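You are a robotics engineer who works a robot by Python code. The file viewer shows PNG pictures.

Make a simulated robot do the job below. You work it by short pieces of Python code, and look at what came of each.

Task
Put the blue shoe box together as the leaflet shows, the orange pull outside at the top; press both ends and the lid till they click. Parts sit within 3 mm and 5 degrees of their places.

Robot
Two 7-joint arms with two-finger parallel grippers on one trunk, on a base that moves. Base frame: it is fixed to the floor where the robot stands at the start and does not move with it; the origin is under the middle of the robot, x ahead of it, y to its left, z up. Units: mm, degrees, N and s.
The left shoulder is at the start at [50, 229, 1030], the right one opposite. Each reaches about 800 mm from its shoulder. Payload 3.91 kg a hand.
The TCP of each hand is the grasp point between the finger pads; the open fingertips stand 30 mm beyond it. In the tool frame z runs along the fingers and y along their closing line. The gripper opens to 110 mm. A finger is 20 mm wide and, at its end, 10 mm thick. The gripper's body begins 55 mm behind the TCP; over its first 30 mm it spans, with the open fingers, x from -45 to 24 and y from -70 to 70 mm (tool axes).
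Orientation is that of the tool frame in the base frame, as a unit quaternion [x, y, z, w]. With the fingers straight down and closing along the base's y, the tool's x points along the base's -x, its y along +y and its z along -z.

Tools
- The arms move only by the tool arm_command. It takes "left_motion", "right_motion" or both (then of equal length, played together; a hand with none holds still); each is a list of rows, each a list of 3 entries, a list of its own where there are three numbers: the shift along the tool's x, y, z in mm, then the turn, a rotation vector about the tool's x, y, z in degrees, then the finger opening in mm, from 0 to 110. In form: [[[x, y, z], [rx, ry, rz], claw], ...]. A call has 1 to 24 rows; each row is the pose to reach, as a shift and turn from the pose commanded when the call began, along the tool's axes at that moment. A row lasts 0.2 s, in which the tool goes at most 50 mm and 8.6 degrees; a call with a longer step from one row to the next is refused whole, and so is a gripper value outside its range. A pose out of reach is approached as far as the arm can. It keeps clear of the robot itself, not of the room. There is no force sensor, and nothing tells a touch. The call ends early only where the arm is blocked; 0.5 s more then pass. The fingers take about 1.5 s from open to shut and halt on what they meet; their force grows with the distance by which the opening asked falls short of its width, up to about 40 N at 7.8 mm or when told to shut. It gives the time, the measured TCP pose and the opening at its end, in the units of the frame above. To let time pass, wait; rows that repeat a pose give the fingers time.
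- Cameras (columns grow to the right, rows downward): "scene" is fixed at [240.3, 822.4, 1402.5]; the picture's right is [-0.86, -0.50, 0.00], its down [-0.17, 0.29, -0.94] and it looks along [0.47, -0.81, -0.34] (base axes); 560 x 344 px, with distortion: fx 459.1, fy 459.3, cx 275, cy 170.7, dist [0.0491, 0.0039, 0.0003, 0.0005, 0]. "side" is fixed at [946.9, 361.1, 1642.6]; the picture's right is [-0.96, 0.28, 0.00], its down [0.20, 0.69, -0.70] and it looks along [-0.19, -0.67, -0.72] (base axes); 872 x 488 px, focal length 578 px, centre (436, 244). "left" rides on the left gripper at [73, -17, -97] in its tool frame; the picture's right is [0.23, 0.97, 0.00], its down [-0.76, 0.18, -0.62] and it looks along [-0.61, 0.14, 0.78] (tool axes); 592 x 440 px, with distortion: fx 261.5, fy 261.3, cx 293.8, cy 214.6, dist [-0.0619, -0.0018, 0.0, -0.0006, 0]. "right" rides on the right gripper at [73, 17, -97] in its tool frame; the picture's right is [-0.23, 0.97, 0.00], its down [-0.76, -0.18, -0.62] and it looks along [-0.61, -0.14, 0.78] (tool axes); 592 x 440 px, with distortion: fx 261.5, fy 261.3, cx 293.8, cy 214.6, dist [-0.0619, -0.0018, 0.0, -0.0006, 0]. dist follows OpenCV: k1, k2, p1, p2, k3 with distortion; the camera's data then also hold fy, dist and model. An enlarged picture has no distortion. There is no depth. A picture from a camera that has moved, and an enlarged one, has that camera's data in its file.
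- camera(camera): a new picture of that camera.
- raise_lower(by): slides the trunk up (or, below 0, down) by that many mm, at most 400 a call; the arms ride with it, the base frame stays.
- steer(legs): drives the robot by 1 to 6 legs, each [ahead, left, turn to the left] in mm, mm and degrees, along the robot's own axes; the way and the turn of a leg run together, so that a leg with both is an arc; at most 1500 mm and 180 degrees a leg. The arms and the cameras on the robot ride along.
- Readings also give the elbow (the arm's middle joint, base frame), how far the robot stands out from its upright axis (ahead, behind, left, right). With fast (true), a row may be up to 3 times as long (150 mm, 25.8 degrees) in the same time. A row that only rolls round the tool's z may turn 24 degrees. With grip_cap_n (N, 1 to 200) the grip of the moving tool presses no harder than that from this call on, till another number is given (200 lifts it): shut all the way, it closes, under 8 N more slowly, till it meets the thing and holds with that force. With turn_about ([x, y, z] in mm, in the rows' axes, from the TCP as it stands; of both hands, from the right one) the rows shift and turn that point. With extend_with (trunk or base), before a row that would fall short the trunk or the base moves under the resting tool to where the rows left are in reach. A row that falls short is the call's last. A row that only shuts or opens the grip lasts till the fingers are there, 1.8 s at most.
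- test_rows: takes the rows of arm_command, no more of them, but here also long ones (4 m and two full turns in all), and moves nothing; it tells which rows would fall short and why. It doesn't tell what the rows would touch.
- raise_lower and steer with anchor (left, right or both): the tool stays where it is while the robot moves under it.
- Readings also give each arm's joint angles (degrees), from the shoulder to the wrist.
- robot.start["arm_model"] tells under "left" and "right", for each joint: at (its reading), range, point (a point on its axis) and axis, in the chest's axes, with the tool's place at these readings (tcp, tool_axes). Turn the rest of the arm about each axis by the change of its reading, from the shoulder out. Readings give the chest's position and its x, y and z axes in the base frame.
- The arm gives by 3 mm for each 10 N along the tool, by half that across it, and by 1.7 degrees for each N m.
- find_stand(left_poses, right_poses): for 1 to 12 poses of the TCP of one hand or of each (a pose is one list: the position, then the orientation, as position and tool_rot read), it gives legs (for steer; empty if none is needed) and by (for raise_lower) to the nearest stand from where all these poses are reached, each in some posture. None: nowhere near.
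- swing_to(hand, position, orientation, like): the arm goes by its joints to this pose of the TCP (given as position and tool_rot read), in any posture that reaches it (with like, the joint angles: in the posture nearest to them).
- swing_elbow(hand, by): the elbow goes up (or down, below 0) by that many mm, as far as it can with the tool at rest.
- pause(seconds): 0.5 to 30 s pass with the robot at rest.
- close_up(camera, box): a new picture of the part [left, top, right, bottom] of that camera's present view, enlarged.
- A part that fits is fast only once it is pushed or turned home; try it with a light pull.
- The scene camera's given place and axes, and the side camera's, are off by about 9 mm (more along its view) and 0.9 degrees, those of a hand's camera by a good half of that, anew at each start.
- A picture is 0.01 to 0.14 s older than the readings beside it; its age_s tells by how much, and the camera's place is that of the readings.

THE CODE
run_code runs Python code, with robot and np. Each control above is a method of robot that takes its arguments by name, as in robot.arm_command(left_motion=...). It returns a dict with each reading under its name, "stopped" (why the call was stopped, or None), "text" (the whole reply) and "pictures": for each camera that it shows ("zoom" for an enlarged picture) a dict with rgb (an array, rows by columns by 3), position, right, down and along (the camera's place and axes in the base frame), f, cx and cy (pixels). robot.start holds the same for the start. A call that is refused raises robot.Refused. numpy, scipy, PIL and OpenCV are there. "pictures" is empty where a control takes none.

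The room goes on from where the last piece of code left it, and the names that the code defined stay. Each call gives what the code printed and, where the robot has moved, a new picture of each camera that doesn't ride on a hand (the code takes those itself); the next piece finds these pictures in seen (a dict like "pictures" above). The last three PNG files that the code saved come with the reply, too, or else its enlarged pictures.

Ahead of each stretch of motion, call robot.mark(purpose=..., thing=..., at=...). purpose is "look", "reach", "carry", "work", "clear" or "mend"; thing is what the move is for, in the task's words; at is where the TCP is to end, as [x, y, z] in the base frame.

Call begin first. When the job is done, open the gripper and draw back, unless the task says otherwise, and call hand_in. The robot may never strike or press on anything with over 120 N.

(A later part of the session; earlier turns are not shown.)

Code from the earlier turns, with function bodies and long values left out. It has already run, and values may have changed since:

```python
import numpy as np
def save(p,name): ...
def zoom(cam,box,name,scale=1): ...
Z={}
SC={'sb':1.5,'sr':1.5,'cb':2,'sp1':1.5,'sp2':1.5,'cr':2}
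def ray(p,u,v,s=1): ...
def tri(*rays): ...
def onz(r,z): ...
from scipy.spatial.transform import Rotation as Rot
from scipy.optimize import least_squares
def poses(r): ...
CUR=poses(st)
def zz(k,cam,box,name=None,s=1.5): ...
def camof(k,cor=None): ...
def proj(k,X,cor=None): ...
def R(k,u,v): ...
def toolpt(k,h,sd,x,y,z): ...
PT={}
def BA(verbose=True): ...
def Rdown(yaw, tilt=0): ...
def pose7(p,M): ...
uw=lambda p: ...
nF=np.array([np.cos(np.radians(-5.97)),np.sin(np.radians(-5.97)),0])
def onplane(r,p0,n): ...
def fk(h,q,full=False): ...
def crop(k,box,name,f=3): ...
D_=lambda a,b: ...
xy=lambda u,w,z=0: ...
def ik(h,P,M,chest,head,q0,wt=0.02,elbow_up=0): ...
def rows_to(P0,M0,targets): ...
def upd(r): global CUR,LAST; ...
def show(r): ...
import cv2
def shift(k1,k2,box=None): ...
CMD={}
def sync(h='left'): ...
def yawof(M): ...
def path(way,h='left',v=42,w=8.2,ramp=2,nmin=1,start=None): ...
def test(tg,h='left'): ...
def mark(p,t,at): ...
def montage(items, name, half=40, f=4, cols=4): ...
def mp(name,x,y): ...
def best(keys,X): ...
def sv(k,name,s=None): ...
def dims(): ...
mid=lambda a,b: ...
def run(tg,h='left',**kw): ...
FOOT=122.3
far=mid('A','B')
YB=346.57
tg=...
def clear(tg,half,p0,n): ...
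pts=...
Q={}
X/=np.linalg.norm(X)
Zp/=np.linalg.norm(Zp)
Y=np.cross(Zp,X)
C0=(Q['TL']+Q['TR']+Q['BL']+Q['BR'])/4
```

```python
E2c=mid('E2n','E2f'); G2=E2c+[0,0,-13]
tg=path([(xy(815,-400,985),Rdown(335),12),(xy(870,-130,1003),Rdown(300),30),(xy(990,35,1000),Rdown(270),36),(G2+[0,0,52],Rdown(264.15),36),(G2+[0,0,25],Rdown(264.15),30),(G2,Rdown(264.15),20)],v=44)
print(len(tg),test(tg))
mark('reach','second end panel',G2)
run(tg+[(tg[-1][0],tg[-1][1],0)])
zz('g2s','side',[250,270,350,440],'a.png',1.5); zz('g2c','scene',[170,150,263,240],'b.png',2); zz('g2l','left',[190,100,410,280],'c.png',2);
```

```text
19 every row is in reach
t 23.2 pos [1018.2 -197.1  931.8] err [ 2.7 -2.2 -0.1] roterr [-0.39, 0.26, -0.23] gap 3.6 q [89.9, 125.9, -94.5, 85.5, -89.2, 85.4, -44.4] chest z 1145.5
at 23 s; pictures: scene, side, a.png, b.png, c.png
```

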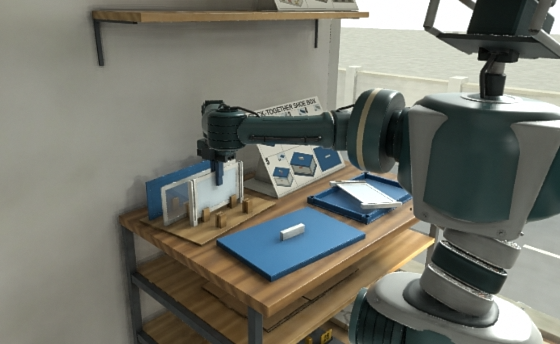

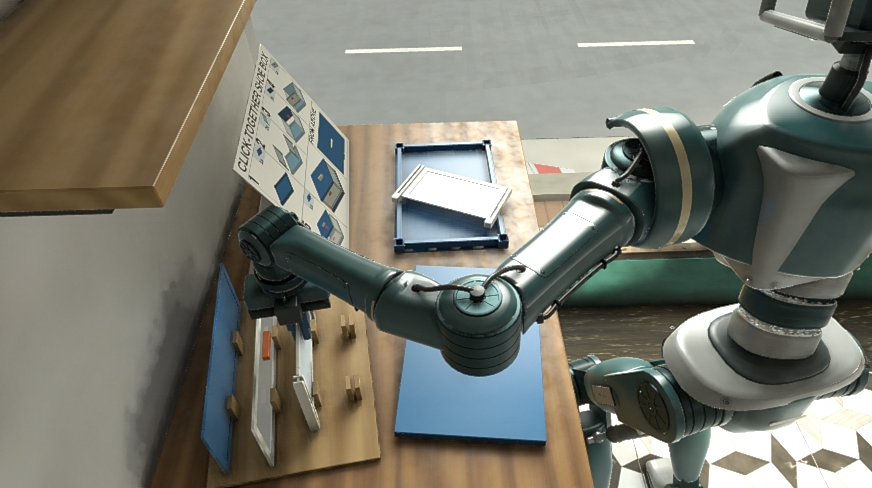

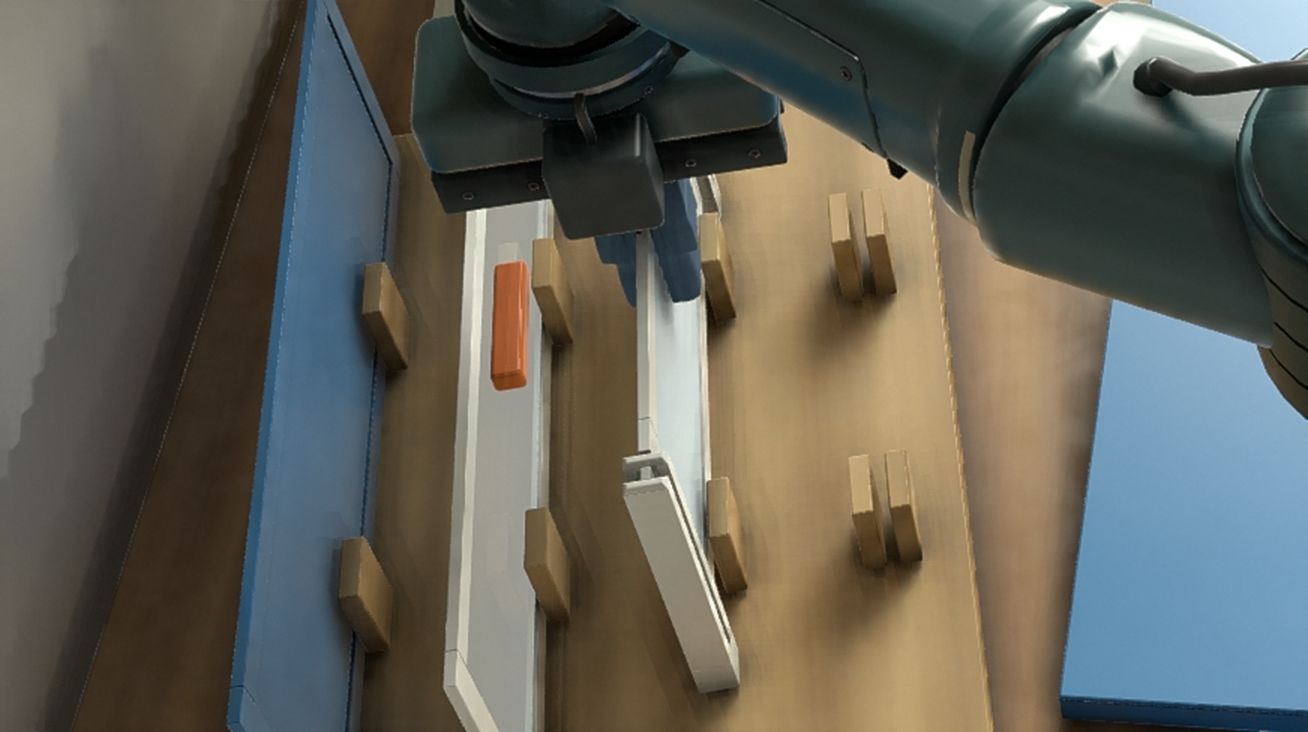

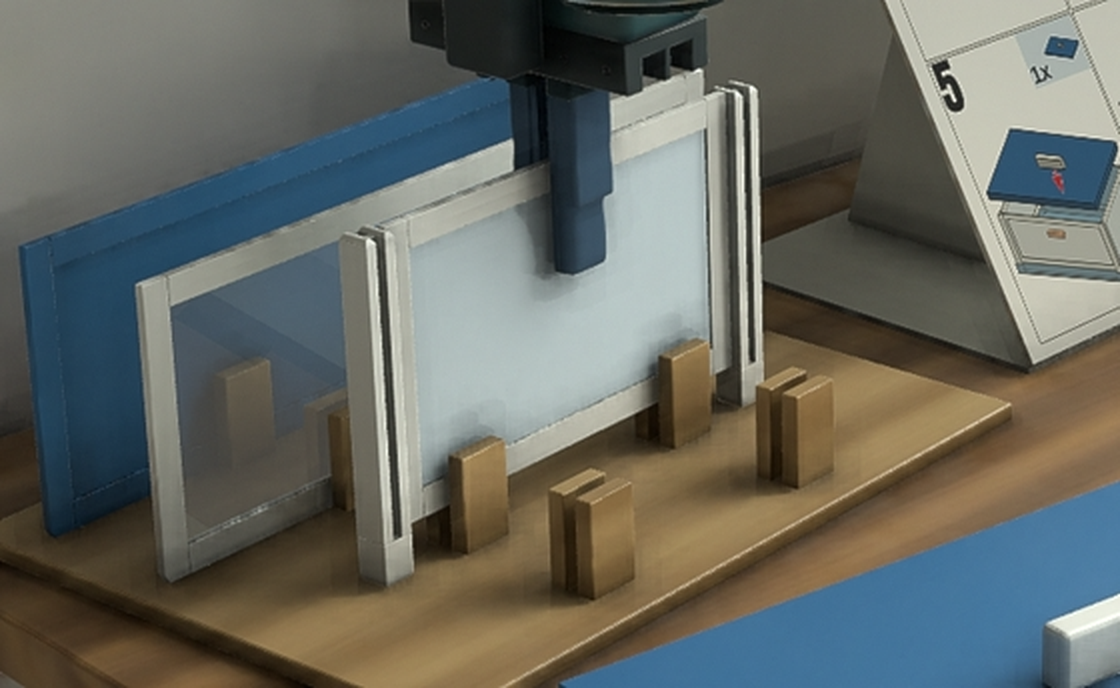

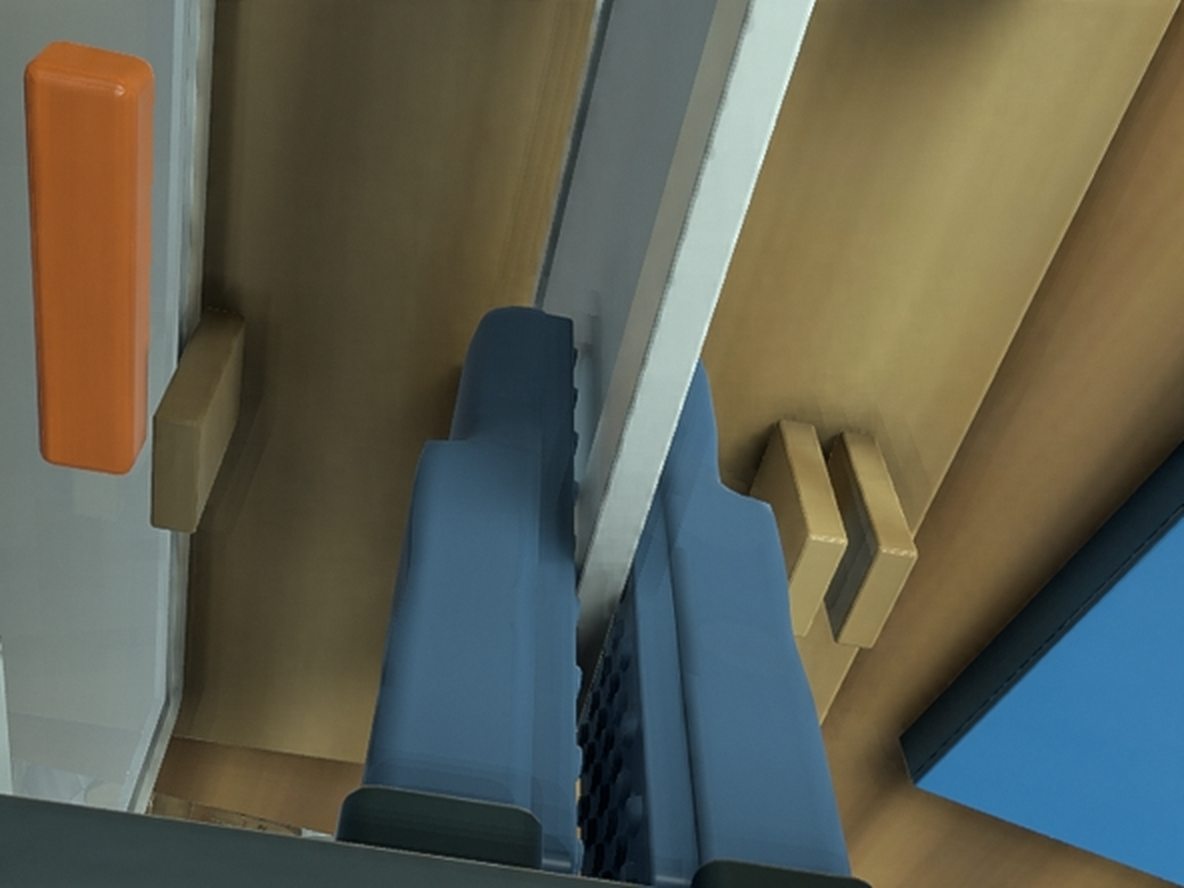

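```python
mark('carry','second end panel',far+[0,0,FOOT-16])
P,M,g=CMD['left']
run([(P+[0,0,6],M,0),(P+[0,0,15],M,0)])
zz('g2l1','left',[190,100,410,280],'a.png',2); zz('g2c1','scene',[170,150,263,240],'b.png',2)
t0=LAST['time_s']
def baredge(k,row):
    g=cv2.cvtColor(Z[k]['rgb'],cv2.COLOR_RGB2GRAY).astype(float)[row-1:row+2].mean(0); d=np.diff(cv2.GaussianBlur(g[None],(0,0),1)[0])
    i=np.argmin(d[300:450])+300; a,b,c=d[i-1:i+2]; return round(i+.5*(a-c)/(a-2*b+c),2)
for k in ['g1l','g2l','g2l1']: print(k,[baredge(k,r_) for r_ in (10,80,150)])
```

```text
t 24.0 pos [1015.8 -197.6  945.9] err [ 0.3 -2.7 -1. ] roterr [-0.4, 0.1, -0.23] gap 3.2 q [88.8, 126.4, -91.6, 86.4, -88.8, 87.2, -44.1] chest z 1145.4
g1l [np.float64(409.06), np.float64(385.76), np.float64(362.36)]
g2l [np.float64(403.23), np.float64(380.6), np.float64(357.82)]
g2l1 [np.float64(403.61), np.float64(380.85), np.float64(357.88)]
at 24 s; pictures: scene, side, a.png, b.png
```

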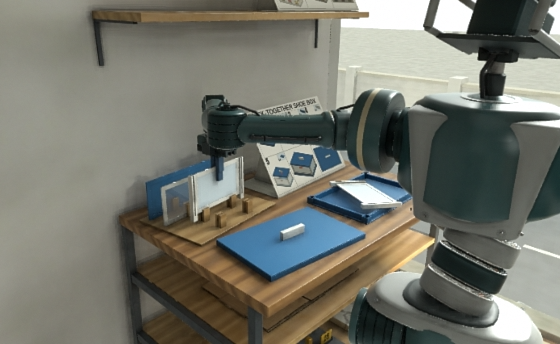

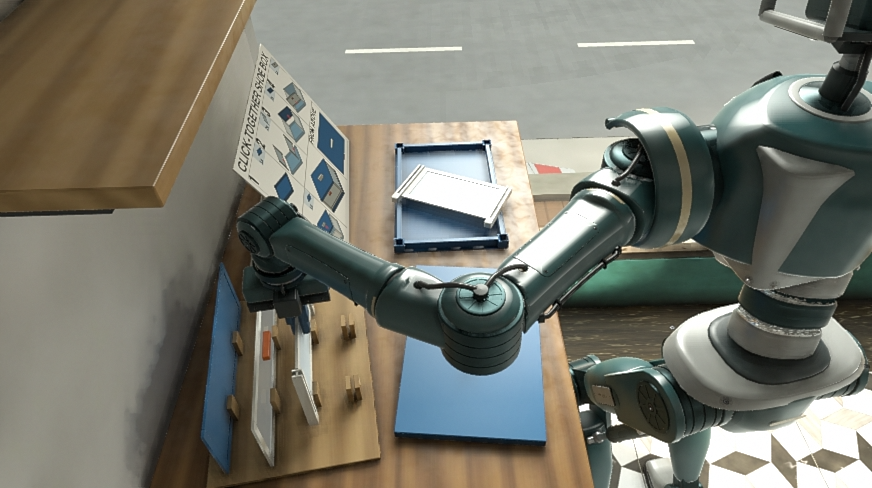

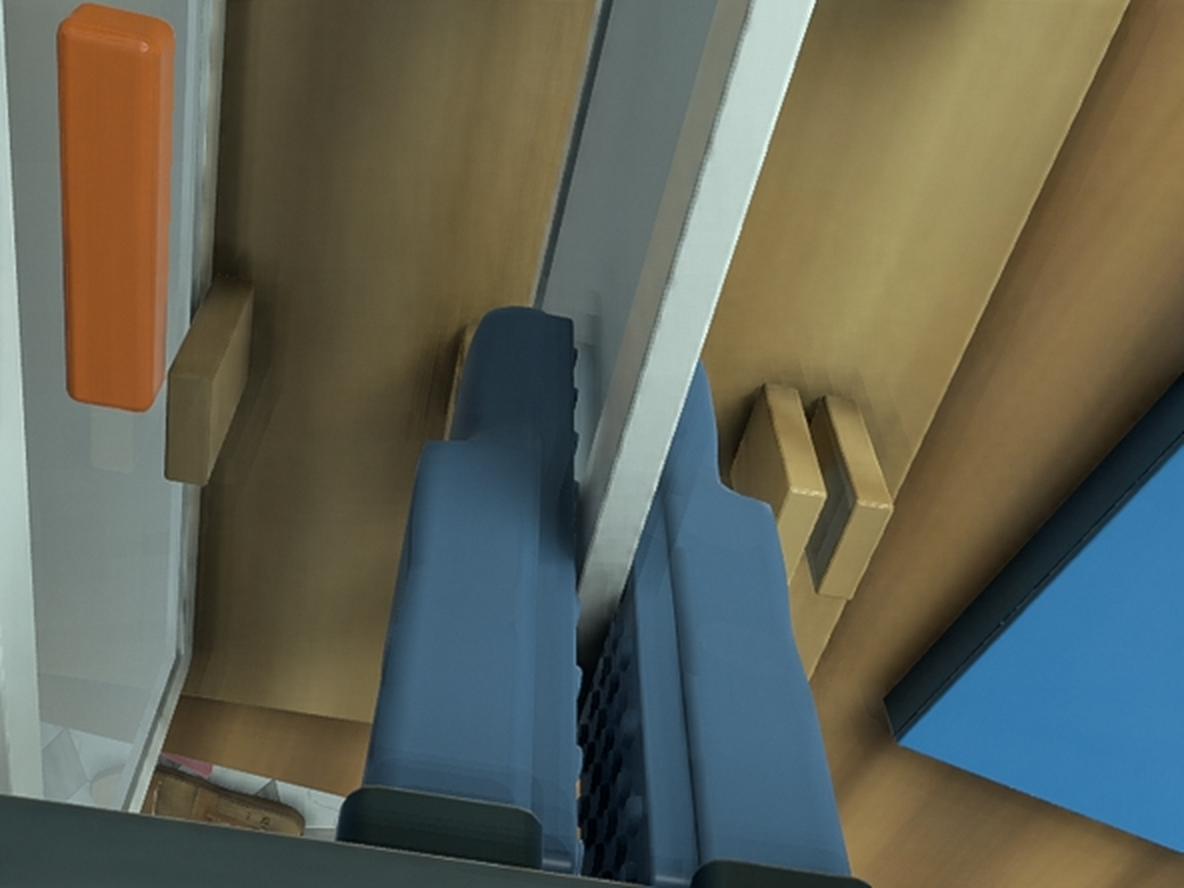

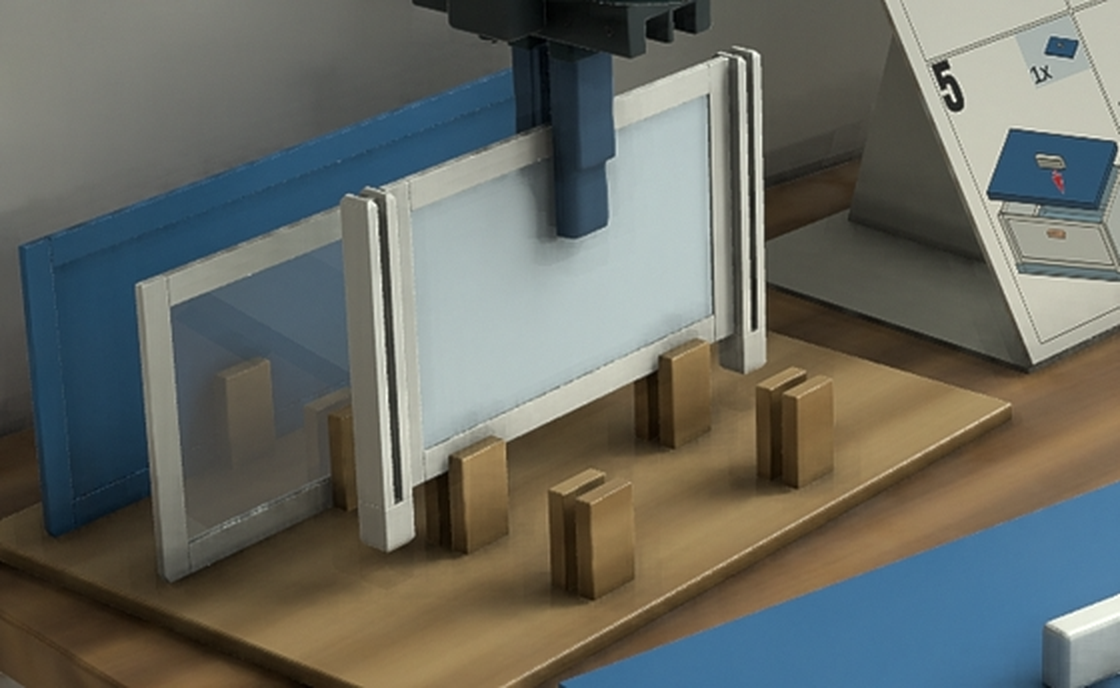

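```python
def blend(h='left',a=.6,ar=.5):
    P,M,g=CUR[h]; Pc,Mc,gc=CMD[h]
    CMD[h]=(Pc+a*(P-Pc),Rot.from_rotvec(ar*Rot.from_matrix(M@Mc.T).as_rotvec()).as_matrix()@Mc,gc)
blend()
FOOT=124.6
Pg,Mg,_=CMD['left']
H=far+[0,0,FOOT+10]
tg=path([(Pg+[0,0,22],Mg,0),(Pg+[-6,0,40],Mg,0),(xy(945,35,990),Rdown(270),0),(xy(850,-90,990),Rdown(297),0),(xy(808,-300,990),Rdown(328),0),(far+[6,30,FOOT+36],Rdown(345),0),(H,Rdown(YB),0)],v=32,w=6,ramp=2)
print(len(tg),clear(tg,111,mid('Fn','Ff'),nF),test(tg)); print([ (uw(t[0]).round().tolist(),round(yawof(t[1]))) for t in tg[:12]])
run(tg[:10])
zz('g2l2','left',[190,100,410,280],'a.png',2)
print([baredge('g2l2',r_) for r_ in (10,80,150)])
```

```text
26 64.13356321216614 every row is in reach
[([1032.0, 65.0, 957.0], 264), ([1031.0, 64.0, 977.0], 264), ([1007.0, 57.0, 988.0], 265), ([978.0, 47.0, 990.0], 267), ([949.0, 37.0, 990.0], 270), ([923.0, 21.0, 990.0], 273), ([901.0, -1.0, 990.0], 279), ([883.0, -26.0, 990.0], 284), ([868.0, -53.0, 990.0], 290), ([854.0, -81.0, 990.0], 295), ([842.0, -109.0, 990.0], 301), ([833.0, -139.0, 990.0], 306)]
t 26.5 pos [ 807.  -292.9  988.5] err [ 0.4 -0.5 -1.5] roterr [0.12, 0.19, -0.07] gap 3.2 q [85.0, 122.0, -80.5, 127.2, -84.6, 92.7, 32.6] chest z 1147.7
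[np.float64(404.12), np.float64(381.17), np.float64(358.25)]
at 26 s; pictures: scene, side, a.png
```

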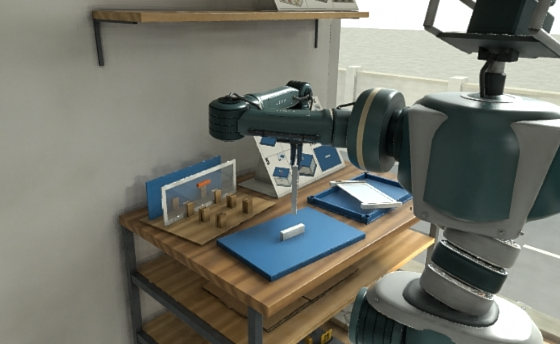

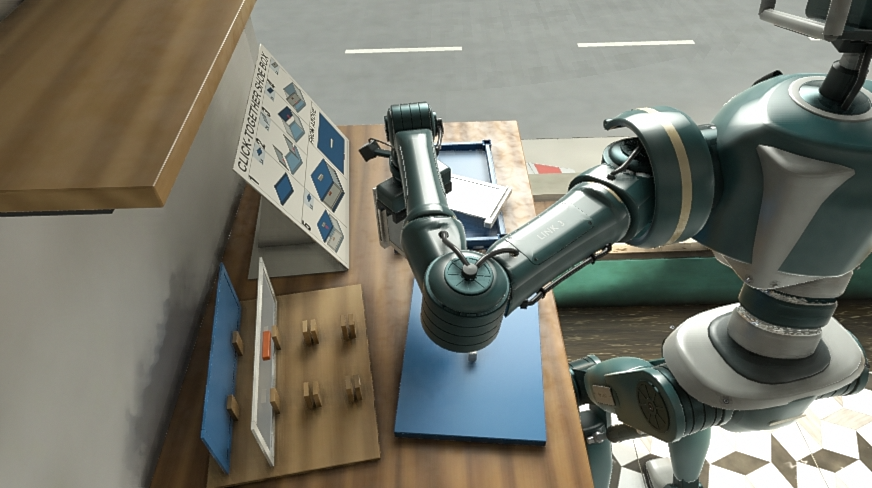

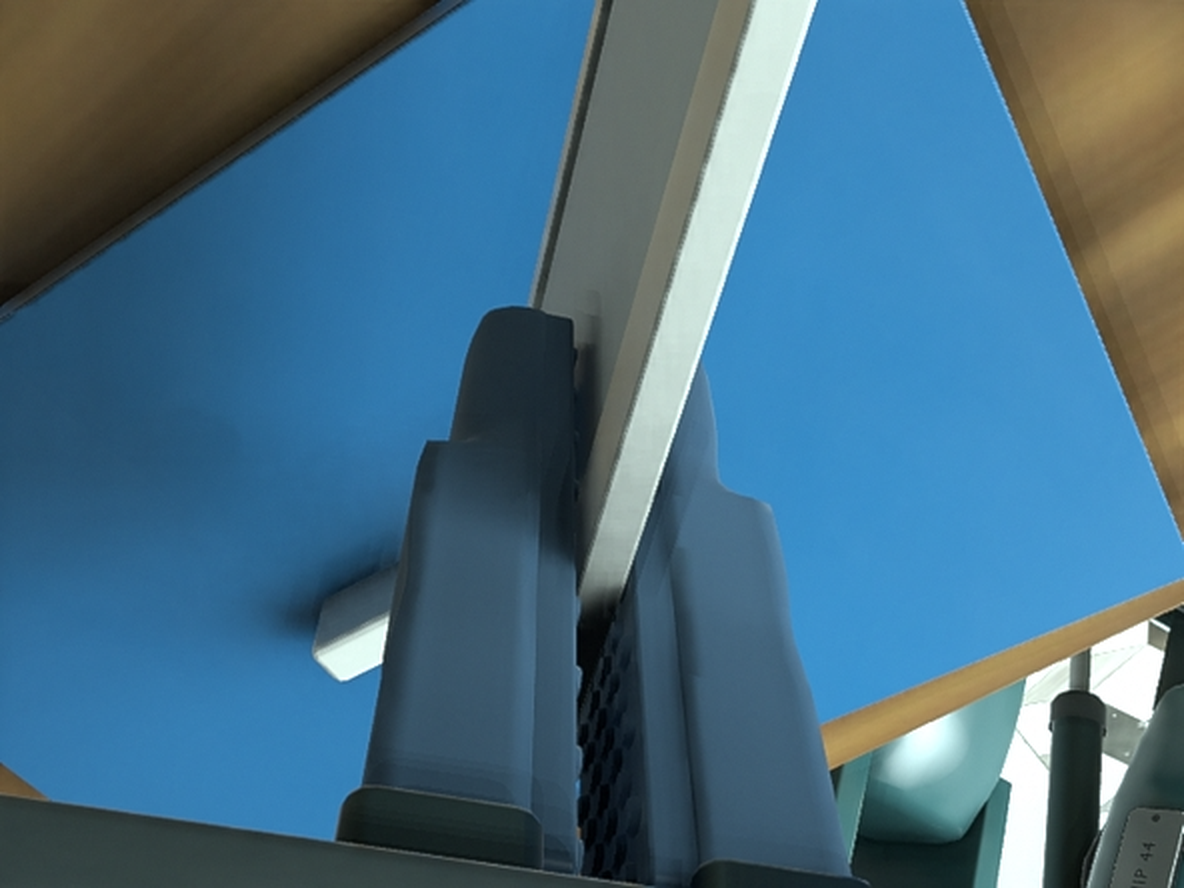

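```python
zz('m2c','scene',[250,135,343,220])
run(tg[10:])
zz('h2s','side',[380,90,525,171],'a.png',1.5); zz('h2c','scene',[335,125,428,205],'b.png',2); zz('h2l','left',[150,0,450,280],'c.png',2);
```

```text
t 30.1 pos [ 640.9 -711.4  954.7] err [-1.4  0.  -0.7] roterr [0.34, -0.04, -0.12] gap 3.2 q [86.8, 29.6, -80.5, 37.9, -98.0, 93.0, 86.5] chest z 1146.0
at 30 s; pictures: scene, side, a.png, b.png, c.png
```

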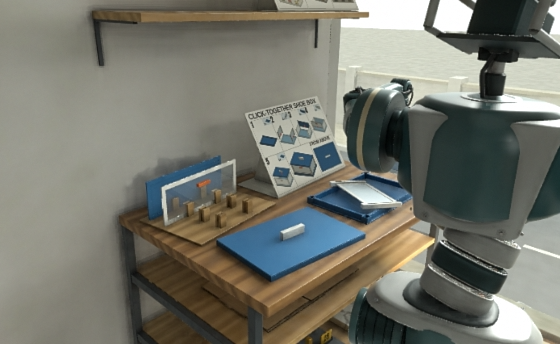

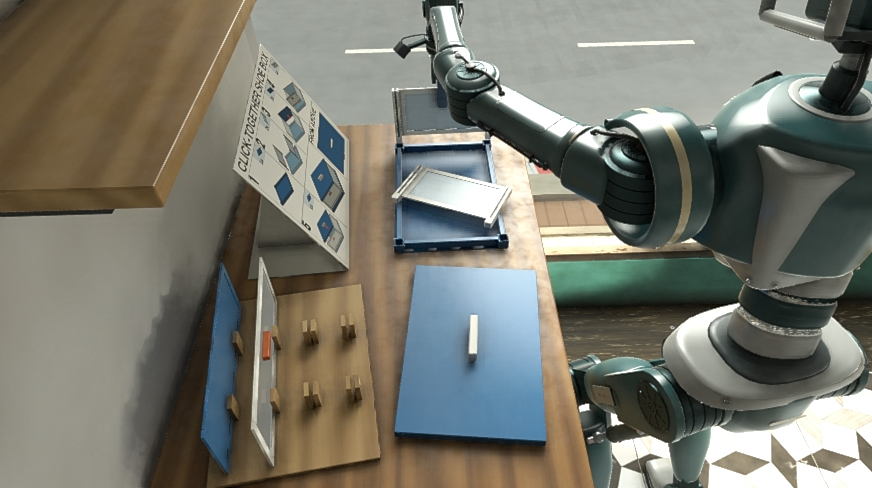

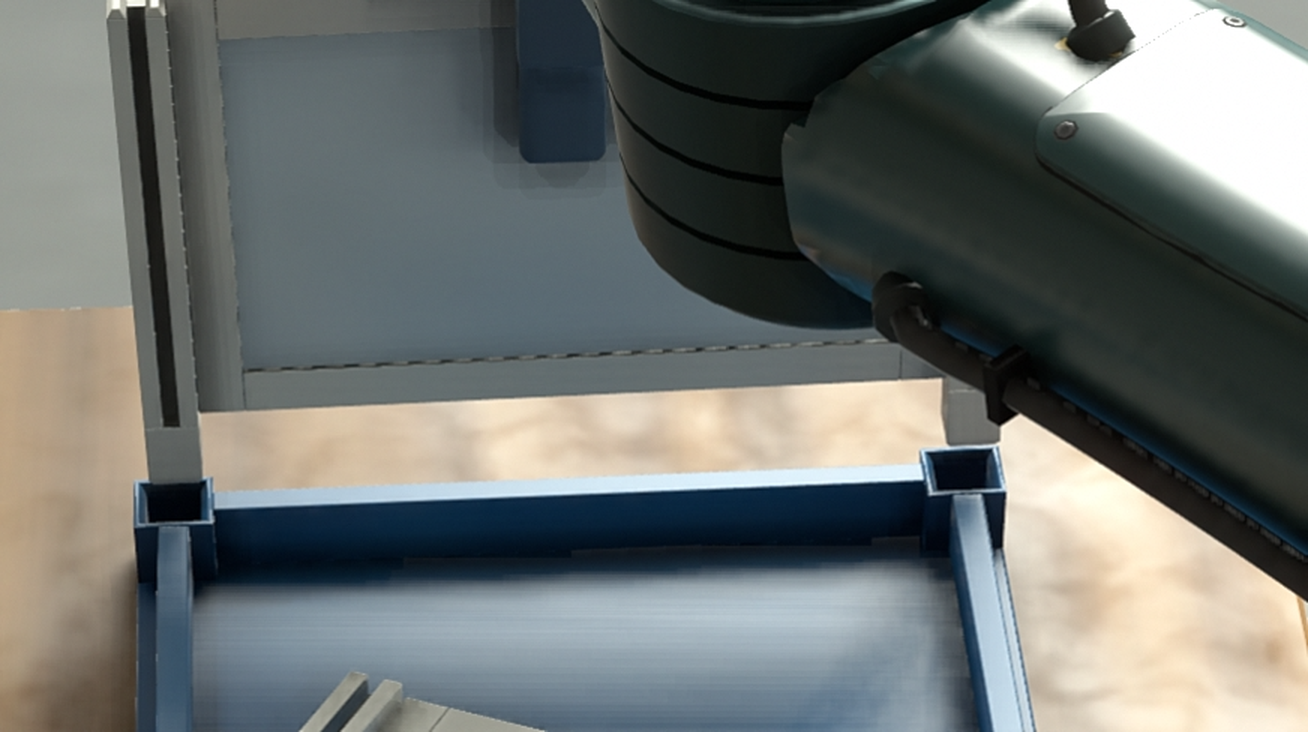

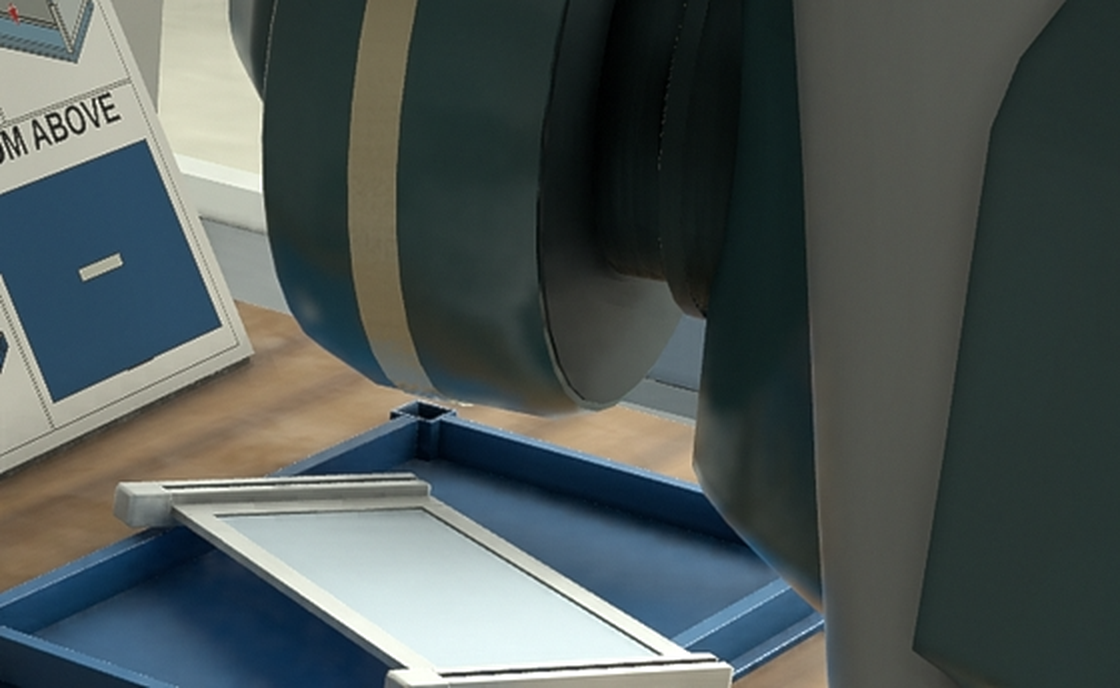

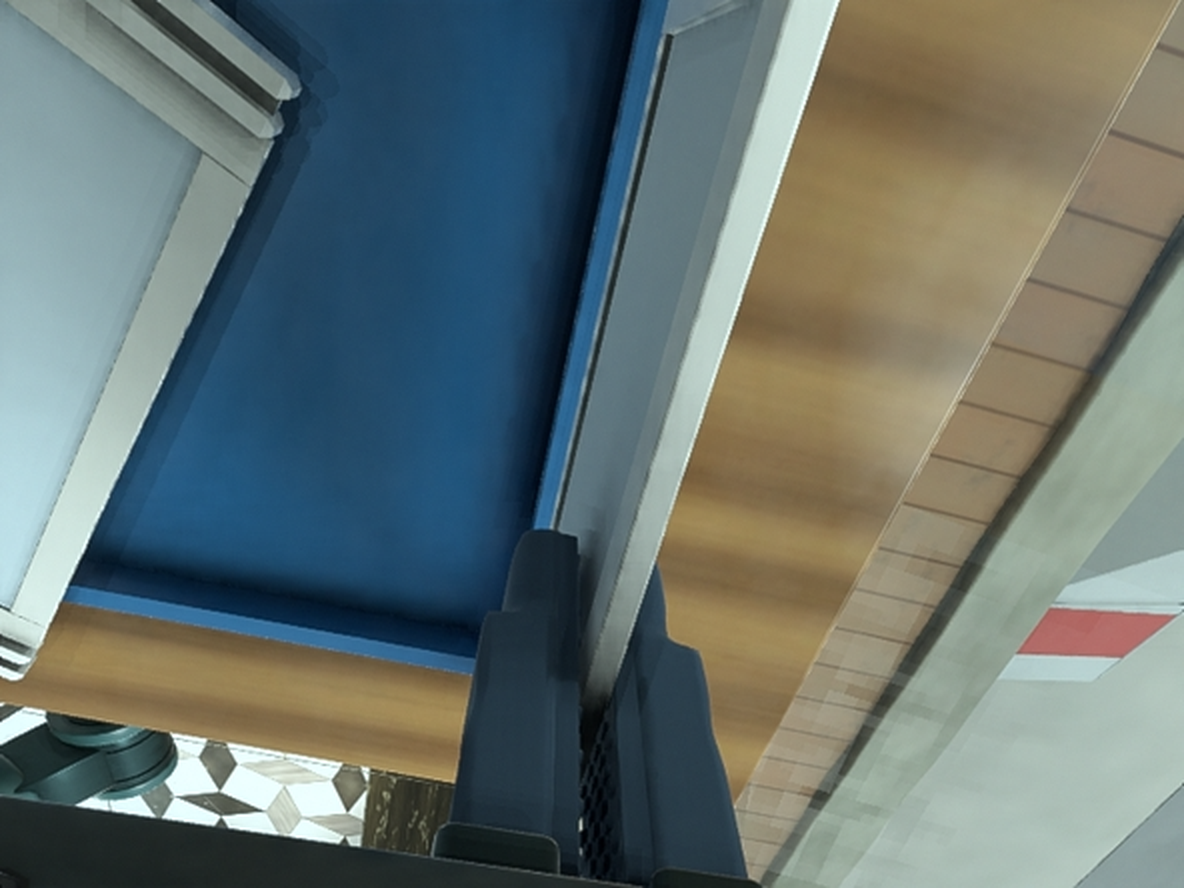

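```python
zz('h2la','left',[260,0,400,104],'a.png',2)
zz('h2sa','side',[385,125,415,158],'b.png',1.5); zz('h2sb','side',[470,120,505,153],'c.png',1.5);
```

```text
at 30 s; pictures: a.png, b.png, c.png
```

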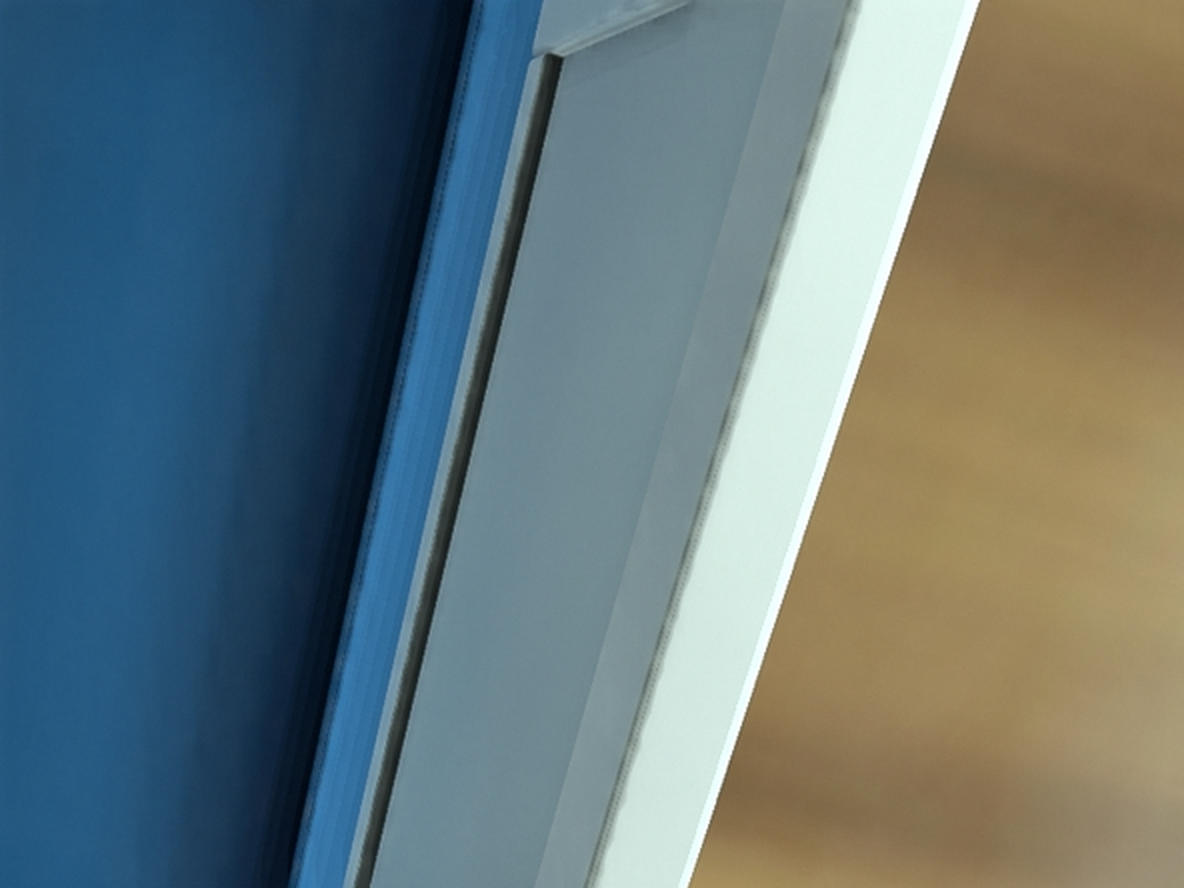

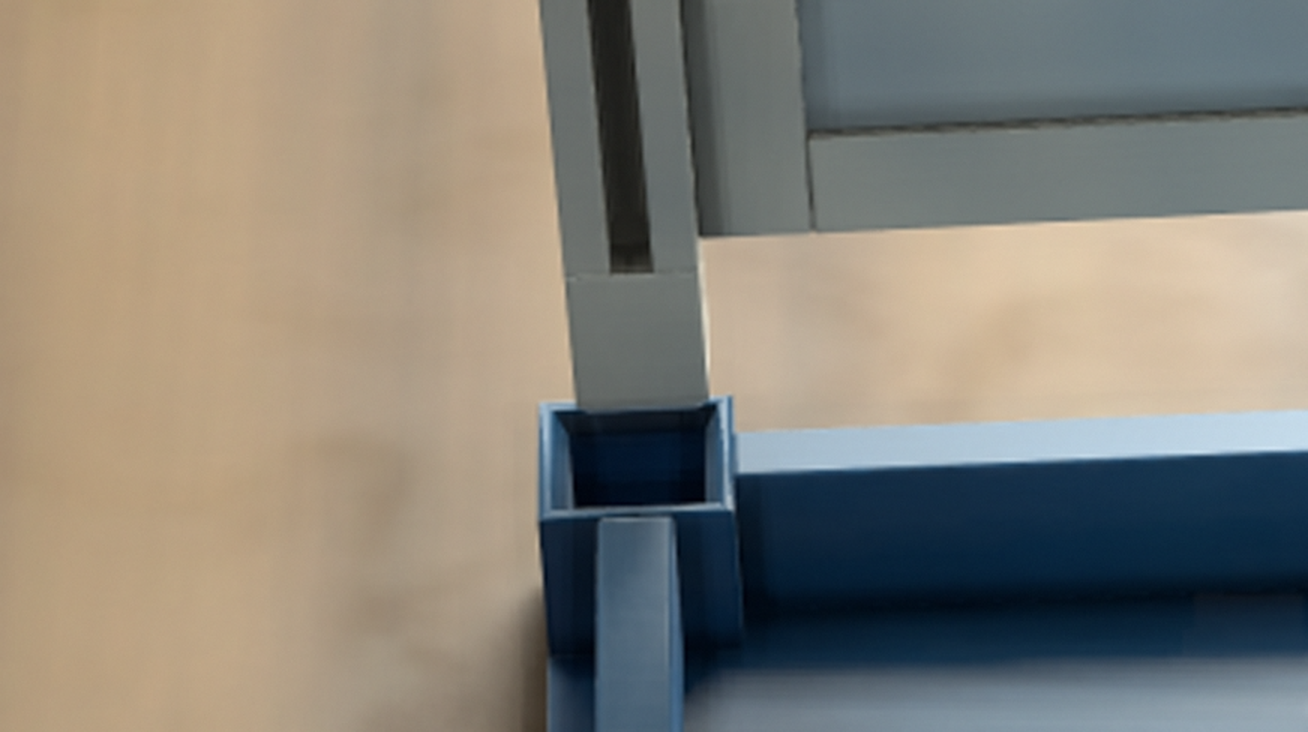

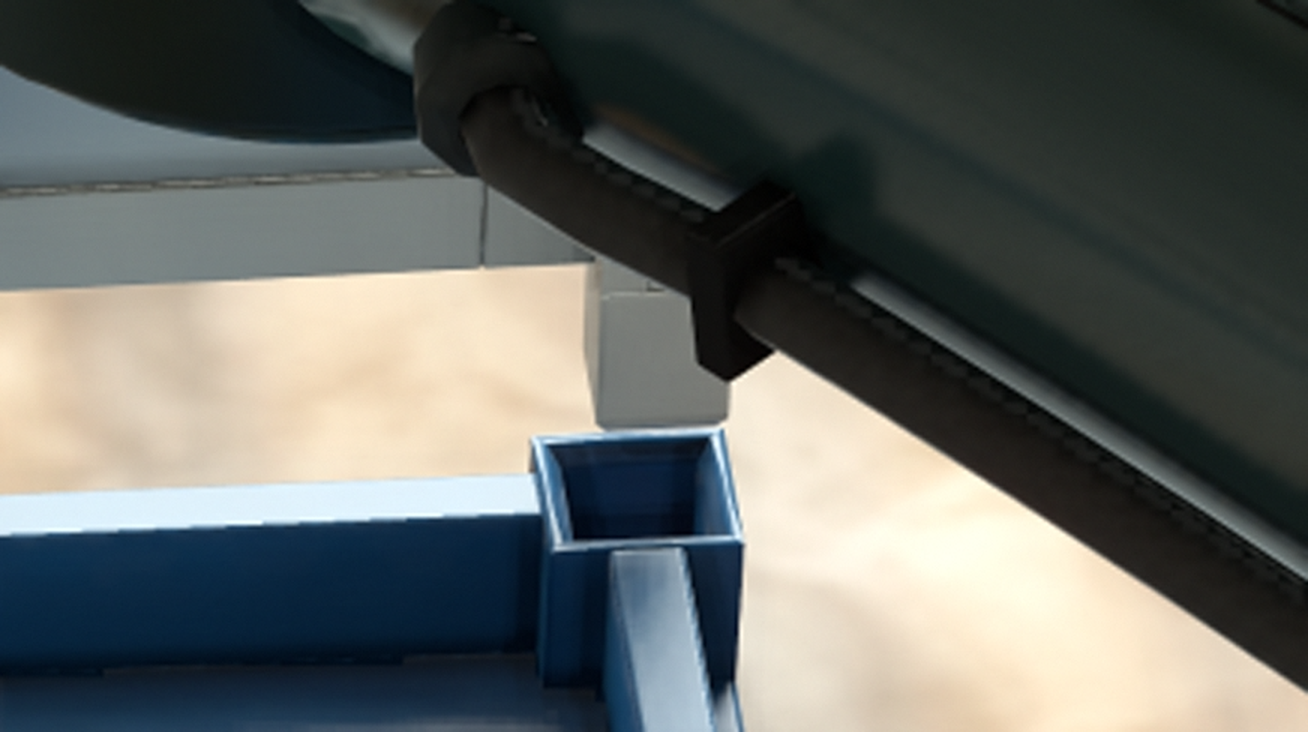

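```python
HX,HY=103.15,158.2
def T6(v): return np.asarray(v[:3],float),Rot.from_euler('zyx',[0,v[4],v[3]],degrees=True).as_matrix() if False else Rot.from_euler('z',v[5],degrees=True).as_matrix()@Rot.from_rotvec(np.radians([v[3],v[4],0])).as_matrix()
def ap(v,x): p,M=T6(v); return p+np.asarray(x,float)@M.T
def fit(objs,sig,obs,groups={},extra=None,verbose=True):
    """objs: name->pose6, sig: name->prior sigma6; obs: (obj,pic,u,v,A[,B]); groups: pic->group with own small pose error"""
    names=list(objs); gs=sorted(set(groups.values())); n=len(names)
    x0=np.concatenate([np.array(objs[k],float) for k in names]+[np.zeros(6)]*len(gs))
    cams={k:camof(k) for k in set(o[1] for o in obs)}
    def res(x,lab=None):
        out=[]
        for i,k in enumerate(names): out+=list((x[6*i:6*i+6]-x0[6*i:6*i+6])/np.array(sig[k]))
        for j in range(len(gs)): out+=list(x[6*(n+j):6*(n+j)+6]/np.array([.15,.15,.15,.8,.8,.8]))
        V={k:x[6*i:6*i+6] for i,k in enumerate(names)}
        for o in obs:
            k=o[1]; oc,M=cams[k]; p=Z[k]; s=SC[k]
            if k in groups:
                c=x[6*(n+gs.index(groups[k])):][:6]; oc=oc+c[3:]; M=M@Rot.from_rotvec(np.radians(c[:3])).as_matrix()
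            d=M@np.array([((o[2]+.5)/s-.5-p['cx'])/p['f'],((o[3]+.5)/s-.5-p['cy'])/p['f'],1]); d/=np.linalg.norm(d)
            A=ap(V[o[0]],o[4])
            if len(o)>5:
                B=ap(V[o[0]],o[5]); nrm=np.cross(d,B-A); nrm/=np.linalg.norm(nrm); e=np.array([(A-oc)@nrm])
            else:
                r_=(A-oc)-d*((A-oc)@d); e=np.array([r_@M[:,0],r_@M[:,1]])
            out+=list(e/.25)
            if lab is not None: lab.append((o[0],k,o[2],o[3],np.round(e,2).tolist()))
        if extra: out+=list(extra(V))
        return np.array(out)
    s=least_squares(res,x0,loss='soft_l1',f_scale=2); lab=[]; res(s.x,lab)
    sd=np.sqrt(np.diag(np.linalg.inv(s.jac.T@s.jac)))
    V={k:s.x[6*i:6*i+6] for i,k in enumerate(names)}
    if verbose:
        for i,k in enumerate(names): print(k,np.round(V[k],2).tolist(),'+-',np.round(sd[6*i:6*i+6],2).tolist())
        print('groups',np.round(s.x[6*n:],2).tolist(),'big',[l for l in lab if np.linalg.norm(l[4])>.5])
    return V
def inb(X,b=None): p,M=T6(BASE if b is None else b); return (np.asarray(X)-p)@M
Bc=(PT['A']+PT['B']+PT['C']+PT['D'])/4; BASE=np.r_[Bc,0,0,-13.43]; print(BASE)
so=10.3
def sock(k,sx,sy,c): # corners in side view: back-left, back-right, front-right, front-left
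    return [('base',k,*c[i],(sx*HX+a*so,sy*HY+b*so,0)) for i,(a,b) in enumerate([(1,-1),(-1,-1),(-1,1),(1,1)]) if c[i]]
ob=sock('h2sa',1,-1,[(539,403),(733,396),(735,510),(540,520)])+sock('h2sb',-1,-1,[(531,438),(724,430),(744,542),(552,552)])
ob+=sock('sC',1,1,[(503,258),(753,248),(756,427),(503,439)])+sock('sD',-1,1,[(474,222),(722,213),(754,390),(508,402)])
V=fit({'base':BASE},{'base':[3,3,.01,.001,.001,1]},ob); BASE=V['base']
print('rim',inb(onz(R('h2sa',1000,463),BASE[2])),inb(onz(R('h2sa',1000,423),BASE[2])),'hand',inb(onz(R('h2la',474,0),BASE[2])),inb(onz(R('h2la',294,880),BASE[2])))
LX=lambda y,z:((-80,y,z),(80,y,z))
RW=3.6
ob+=[('base','h2la',474,0,*LX(-HY+RW,0)),('base','h2la',294,880,*LX(-HY+RW,0)),('base','h2l',68,601,(-HX-RW,-50,0),(-HX-RW,50,0)),('base','h2l',470,672,(-HX-RW,-50,0),(-HX-RW,50,0))]
ob+=[('e','h2la',530,60,*LX(2,18)),('e','h2la',345,885,*LX(2,18)),('e','h2la',546,55,*LX(2,30)),('e','h2la',357,885,*LX(2,30)),('e','h2la',852,2,*LX(2,138)),('e','h2la',589,885,*LX(2,138)),('e','h2la',978,2,*LX(-2,138)),('e','h2la',688,885,*LX(-2,138)),
('e','h2sa',578,410,(HX+7,7,0)),('e','h2sa',710,404,(HX-7,7,0)),('e','h2sa',566,277,(HX+7,7,18)),('e','h2sa',697,272,(HX-7,7,18)),('e','h2sa',815,231,(HX-19,2,18)),
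('e','h2sb',597,429,(-HX+7,7,0)),('e','h2sb',729,423,(-HX-7,7,0)),('e','h2sb',600,296,(-HX+7,7,18)),('e','h2sb',482,267,(-HX+19,2,18)),('e','h2s',220,40,(HX-19,2,126))]
e0=np.r_[ap(BASE,(0,-HY,0))[:2],CUR['left'][0][2]-124.6,0,0,-13.5]
V=fit({'base':BASE,'e':e0},{'base':[3,3,.01,.001,.001,1],'e':[5,5,1,2,.4,2]},ob,{'h2la':0,'h2l':0})
for s_ in(1,-1): print(inb(ap(V['e'],(s_*HX,0,0)),V['base'])-[s_*HX,-HY,0])
print('top',inb(ap(V['e'],(0,0,138)),V['base'])-[0,-HY,0],'tcp',inb(CUR['left'][0])-[0,-HY,0])
```

```text
[ 679.1 -557.6  820.8    0.     0.   -13.4]
base [678.91, -556.81, 820.8, 0.0, -0.0, -13.41] +- [0.07, 0.1, 0.01, 0.0, 0.0, 0.02]
groups [] big []
rim [  64.6 -154.3    0. ] [  64.5 -161.3    0. ] hand [  86.5 -151.6    0. ] [  12.2 -152.1    0. ]
base [678.92, -556.79, 820.8, 0.0, -0.0, -13.4] +- [0.07, 0.1, 0.01, 0.0, 0.0, 0.02]
e [640.25, -712.59, 830.84, 0.03, 0.29, -13.14] +- [0.11, 0.28, 0.24, 0.15, 0.1, 0.16]
groups [-0.11, 0.19, 0.15, -0.51, -1.55, 0.24] big [('e', 'h2sa', 566, 277, [-0.09, -0.52]), ('e', 'h2sa', 697, 272, [0.28, -0.66]), ('e', 'h2sb', 600, 296, [0.21, -0.63])]
[-1.5 -1.8  9.5]
[-1.5 -2.8 10.6]
top [ -0.8  -2.4 148. ] tcp [ -1.1  -1.  133.9]
at 30 s; pictures: none, as the robot has not moved
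```

```python
BASE=V['base']
def corr(cur,tgt,h='left'):
    p,M=T6(cur); q,N=T6(tgt); D=N@M.T; Pc,Mc,g=CMD[h]
    return (q+D@(Pc-p),D@Mc,g)
def bpose(x,y,z,dyaw=0): return np.r_[ap(BASE,(x,y,z)),0,0,BASE[5]+dyaw]
t=corr(V['e'],bpose(0,-HY,3.5)); P,M,g=CMD['left']
run([((P+t[0])/2,t[1],0),t])
zz('h3la','left',[260,0,400,104],'a.png',2); zz('h3l','left',[150,0,450,280],None,2)
zz('h3sa','side',[385,125,415,158],'b.png',1.5); zz('h3sb','side',[470,120,505,153],'c.png',1.5);
```

```text
t 30.8 pos [ 644.5 -709.3  947.5] err [ 0.8  0.  -1.3] roterr [0.15, -0.2, 0.25] gap 3.2 q [85.9, 30.9, -80.6, 40.4, -98.2, 92.0, 87.6] chest z 1146.0
at 31 s; pictures: scene, side, a.png, b.png, c.png
```

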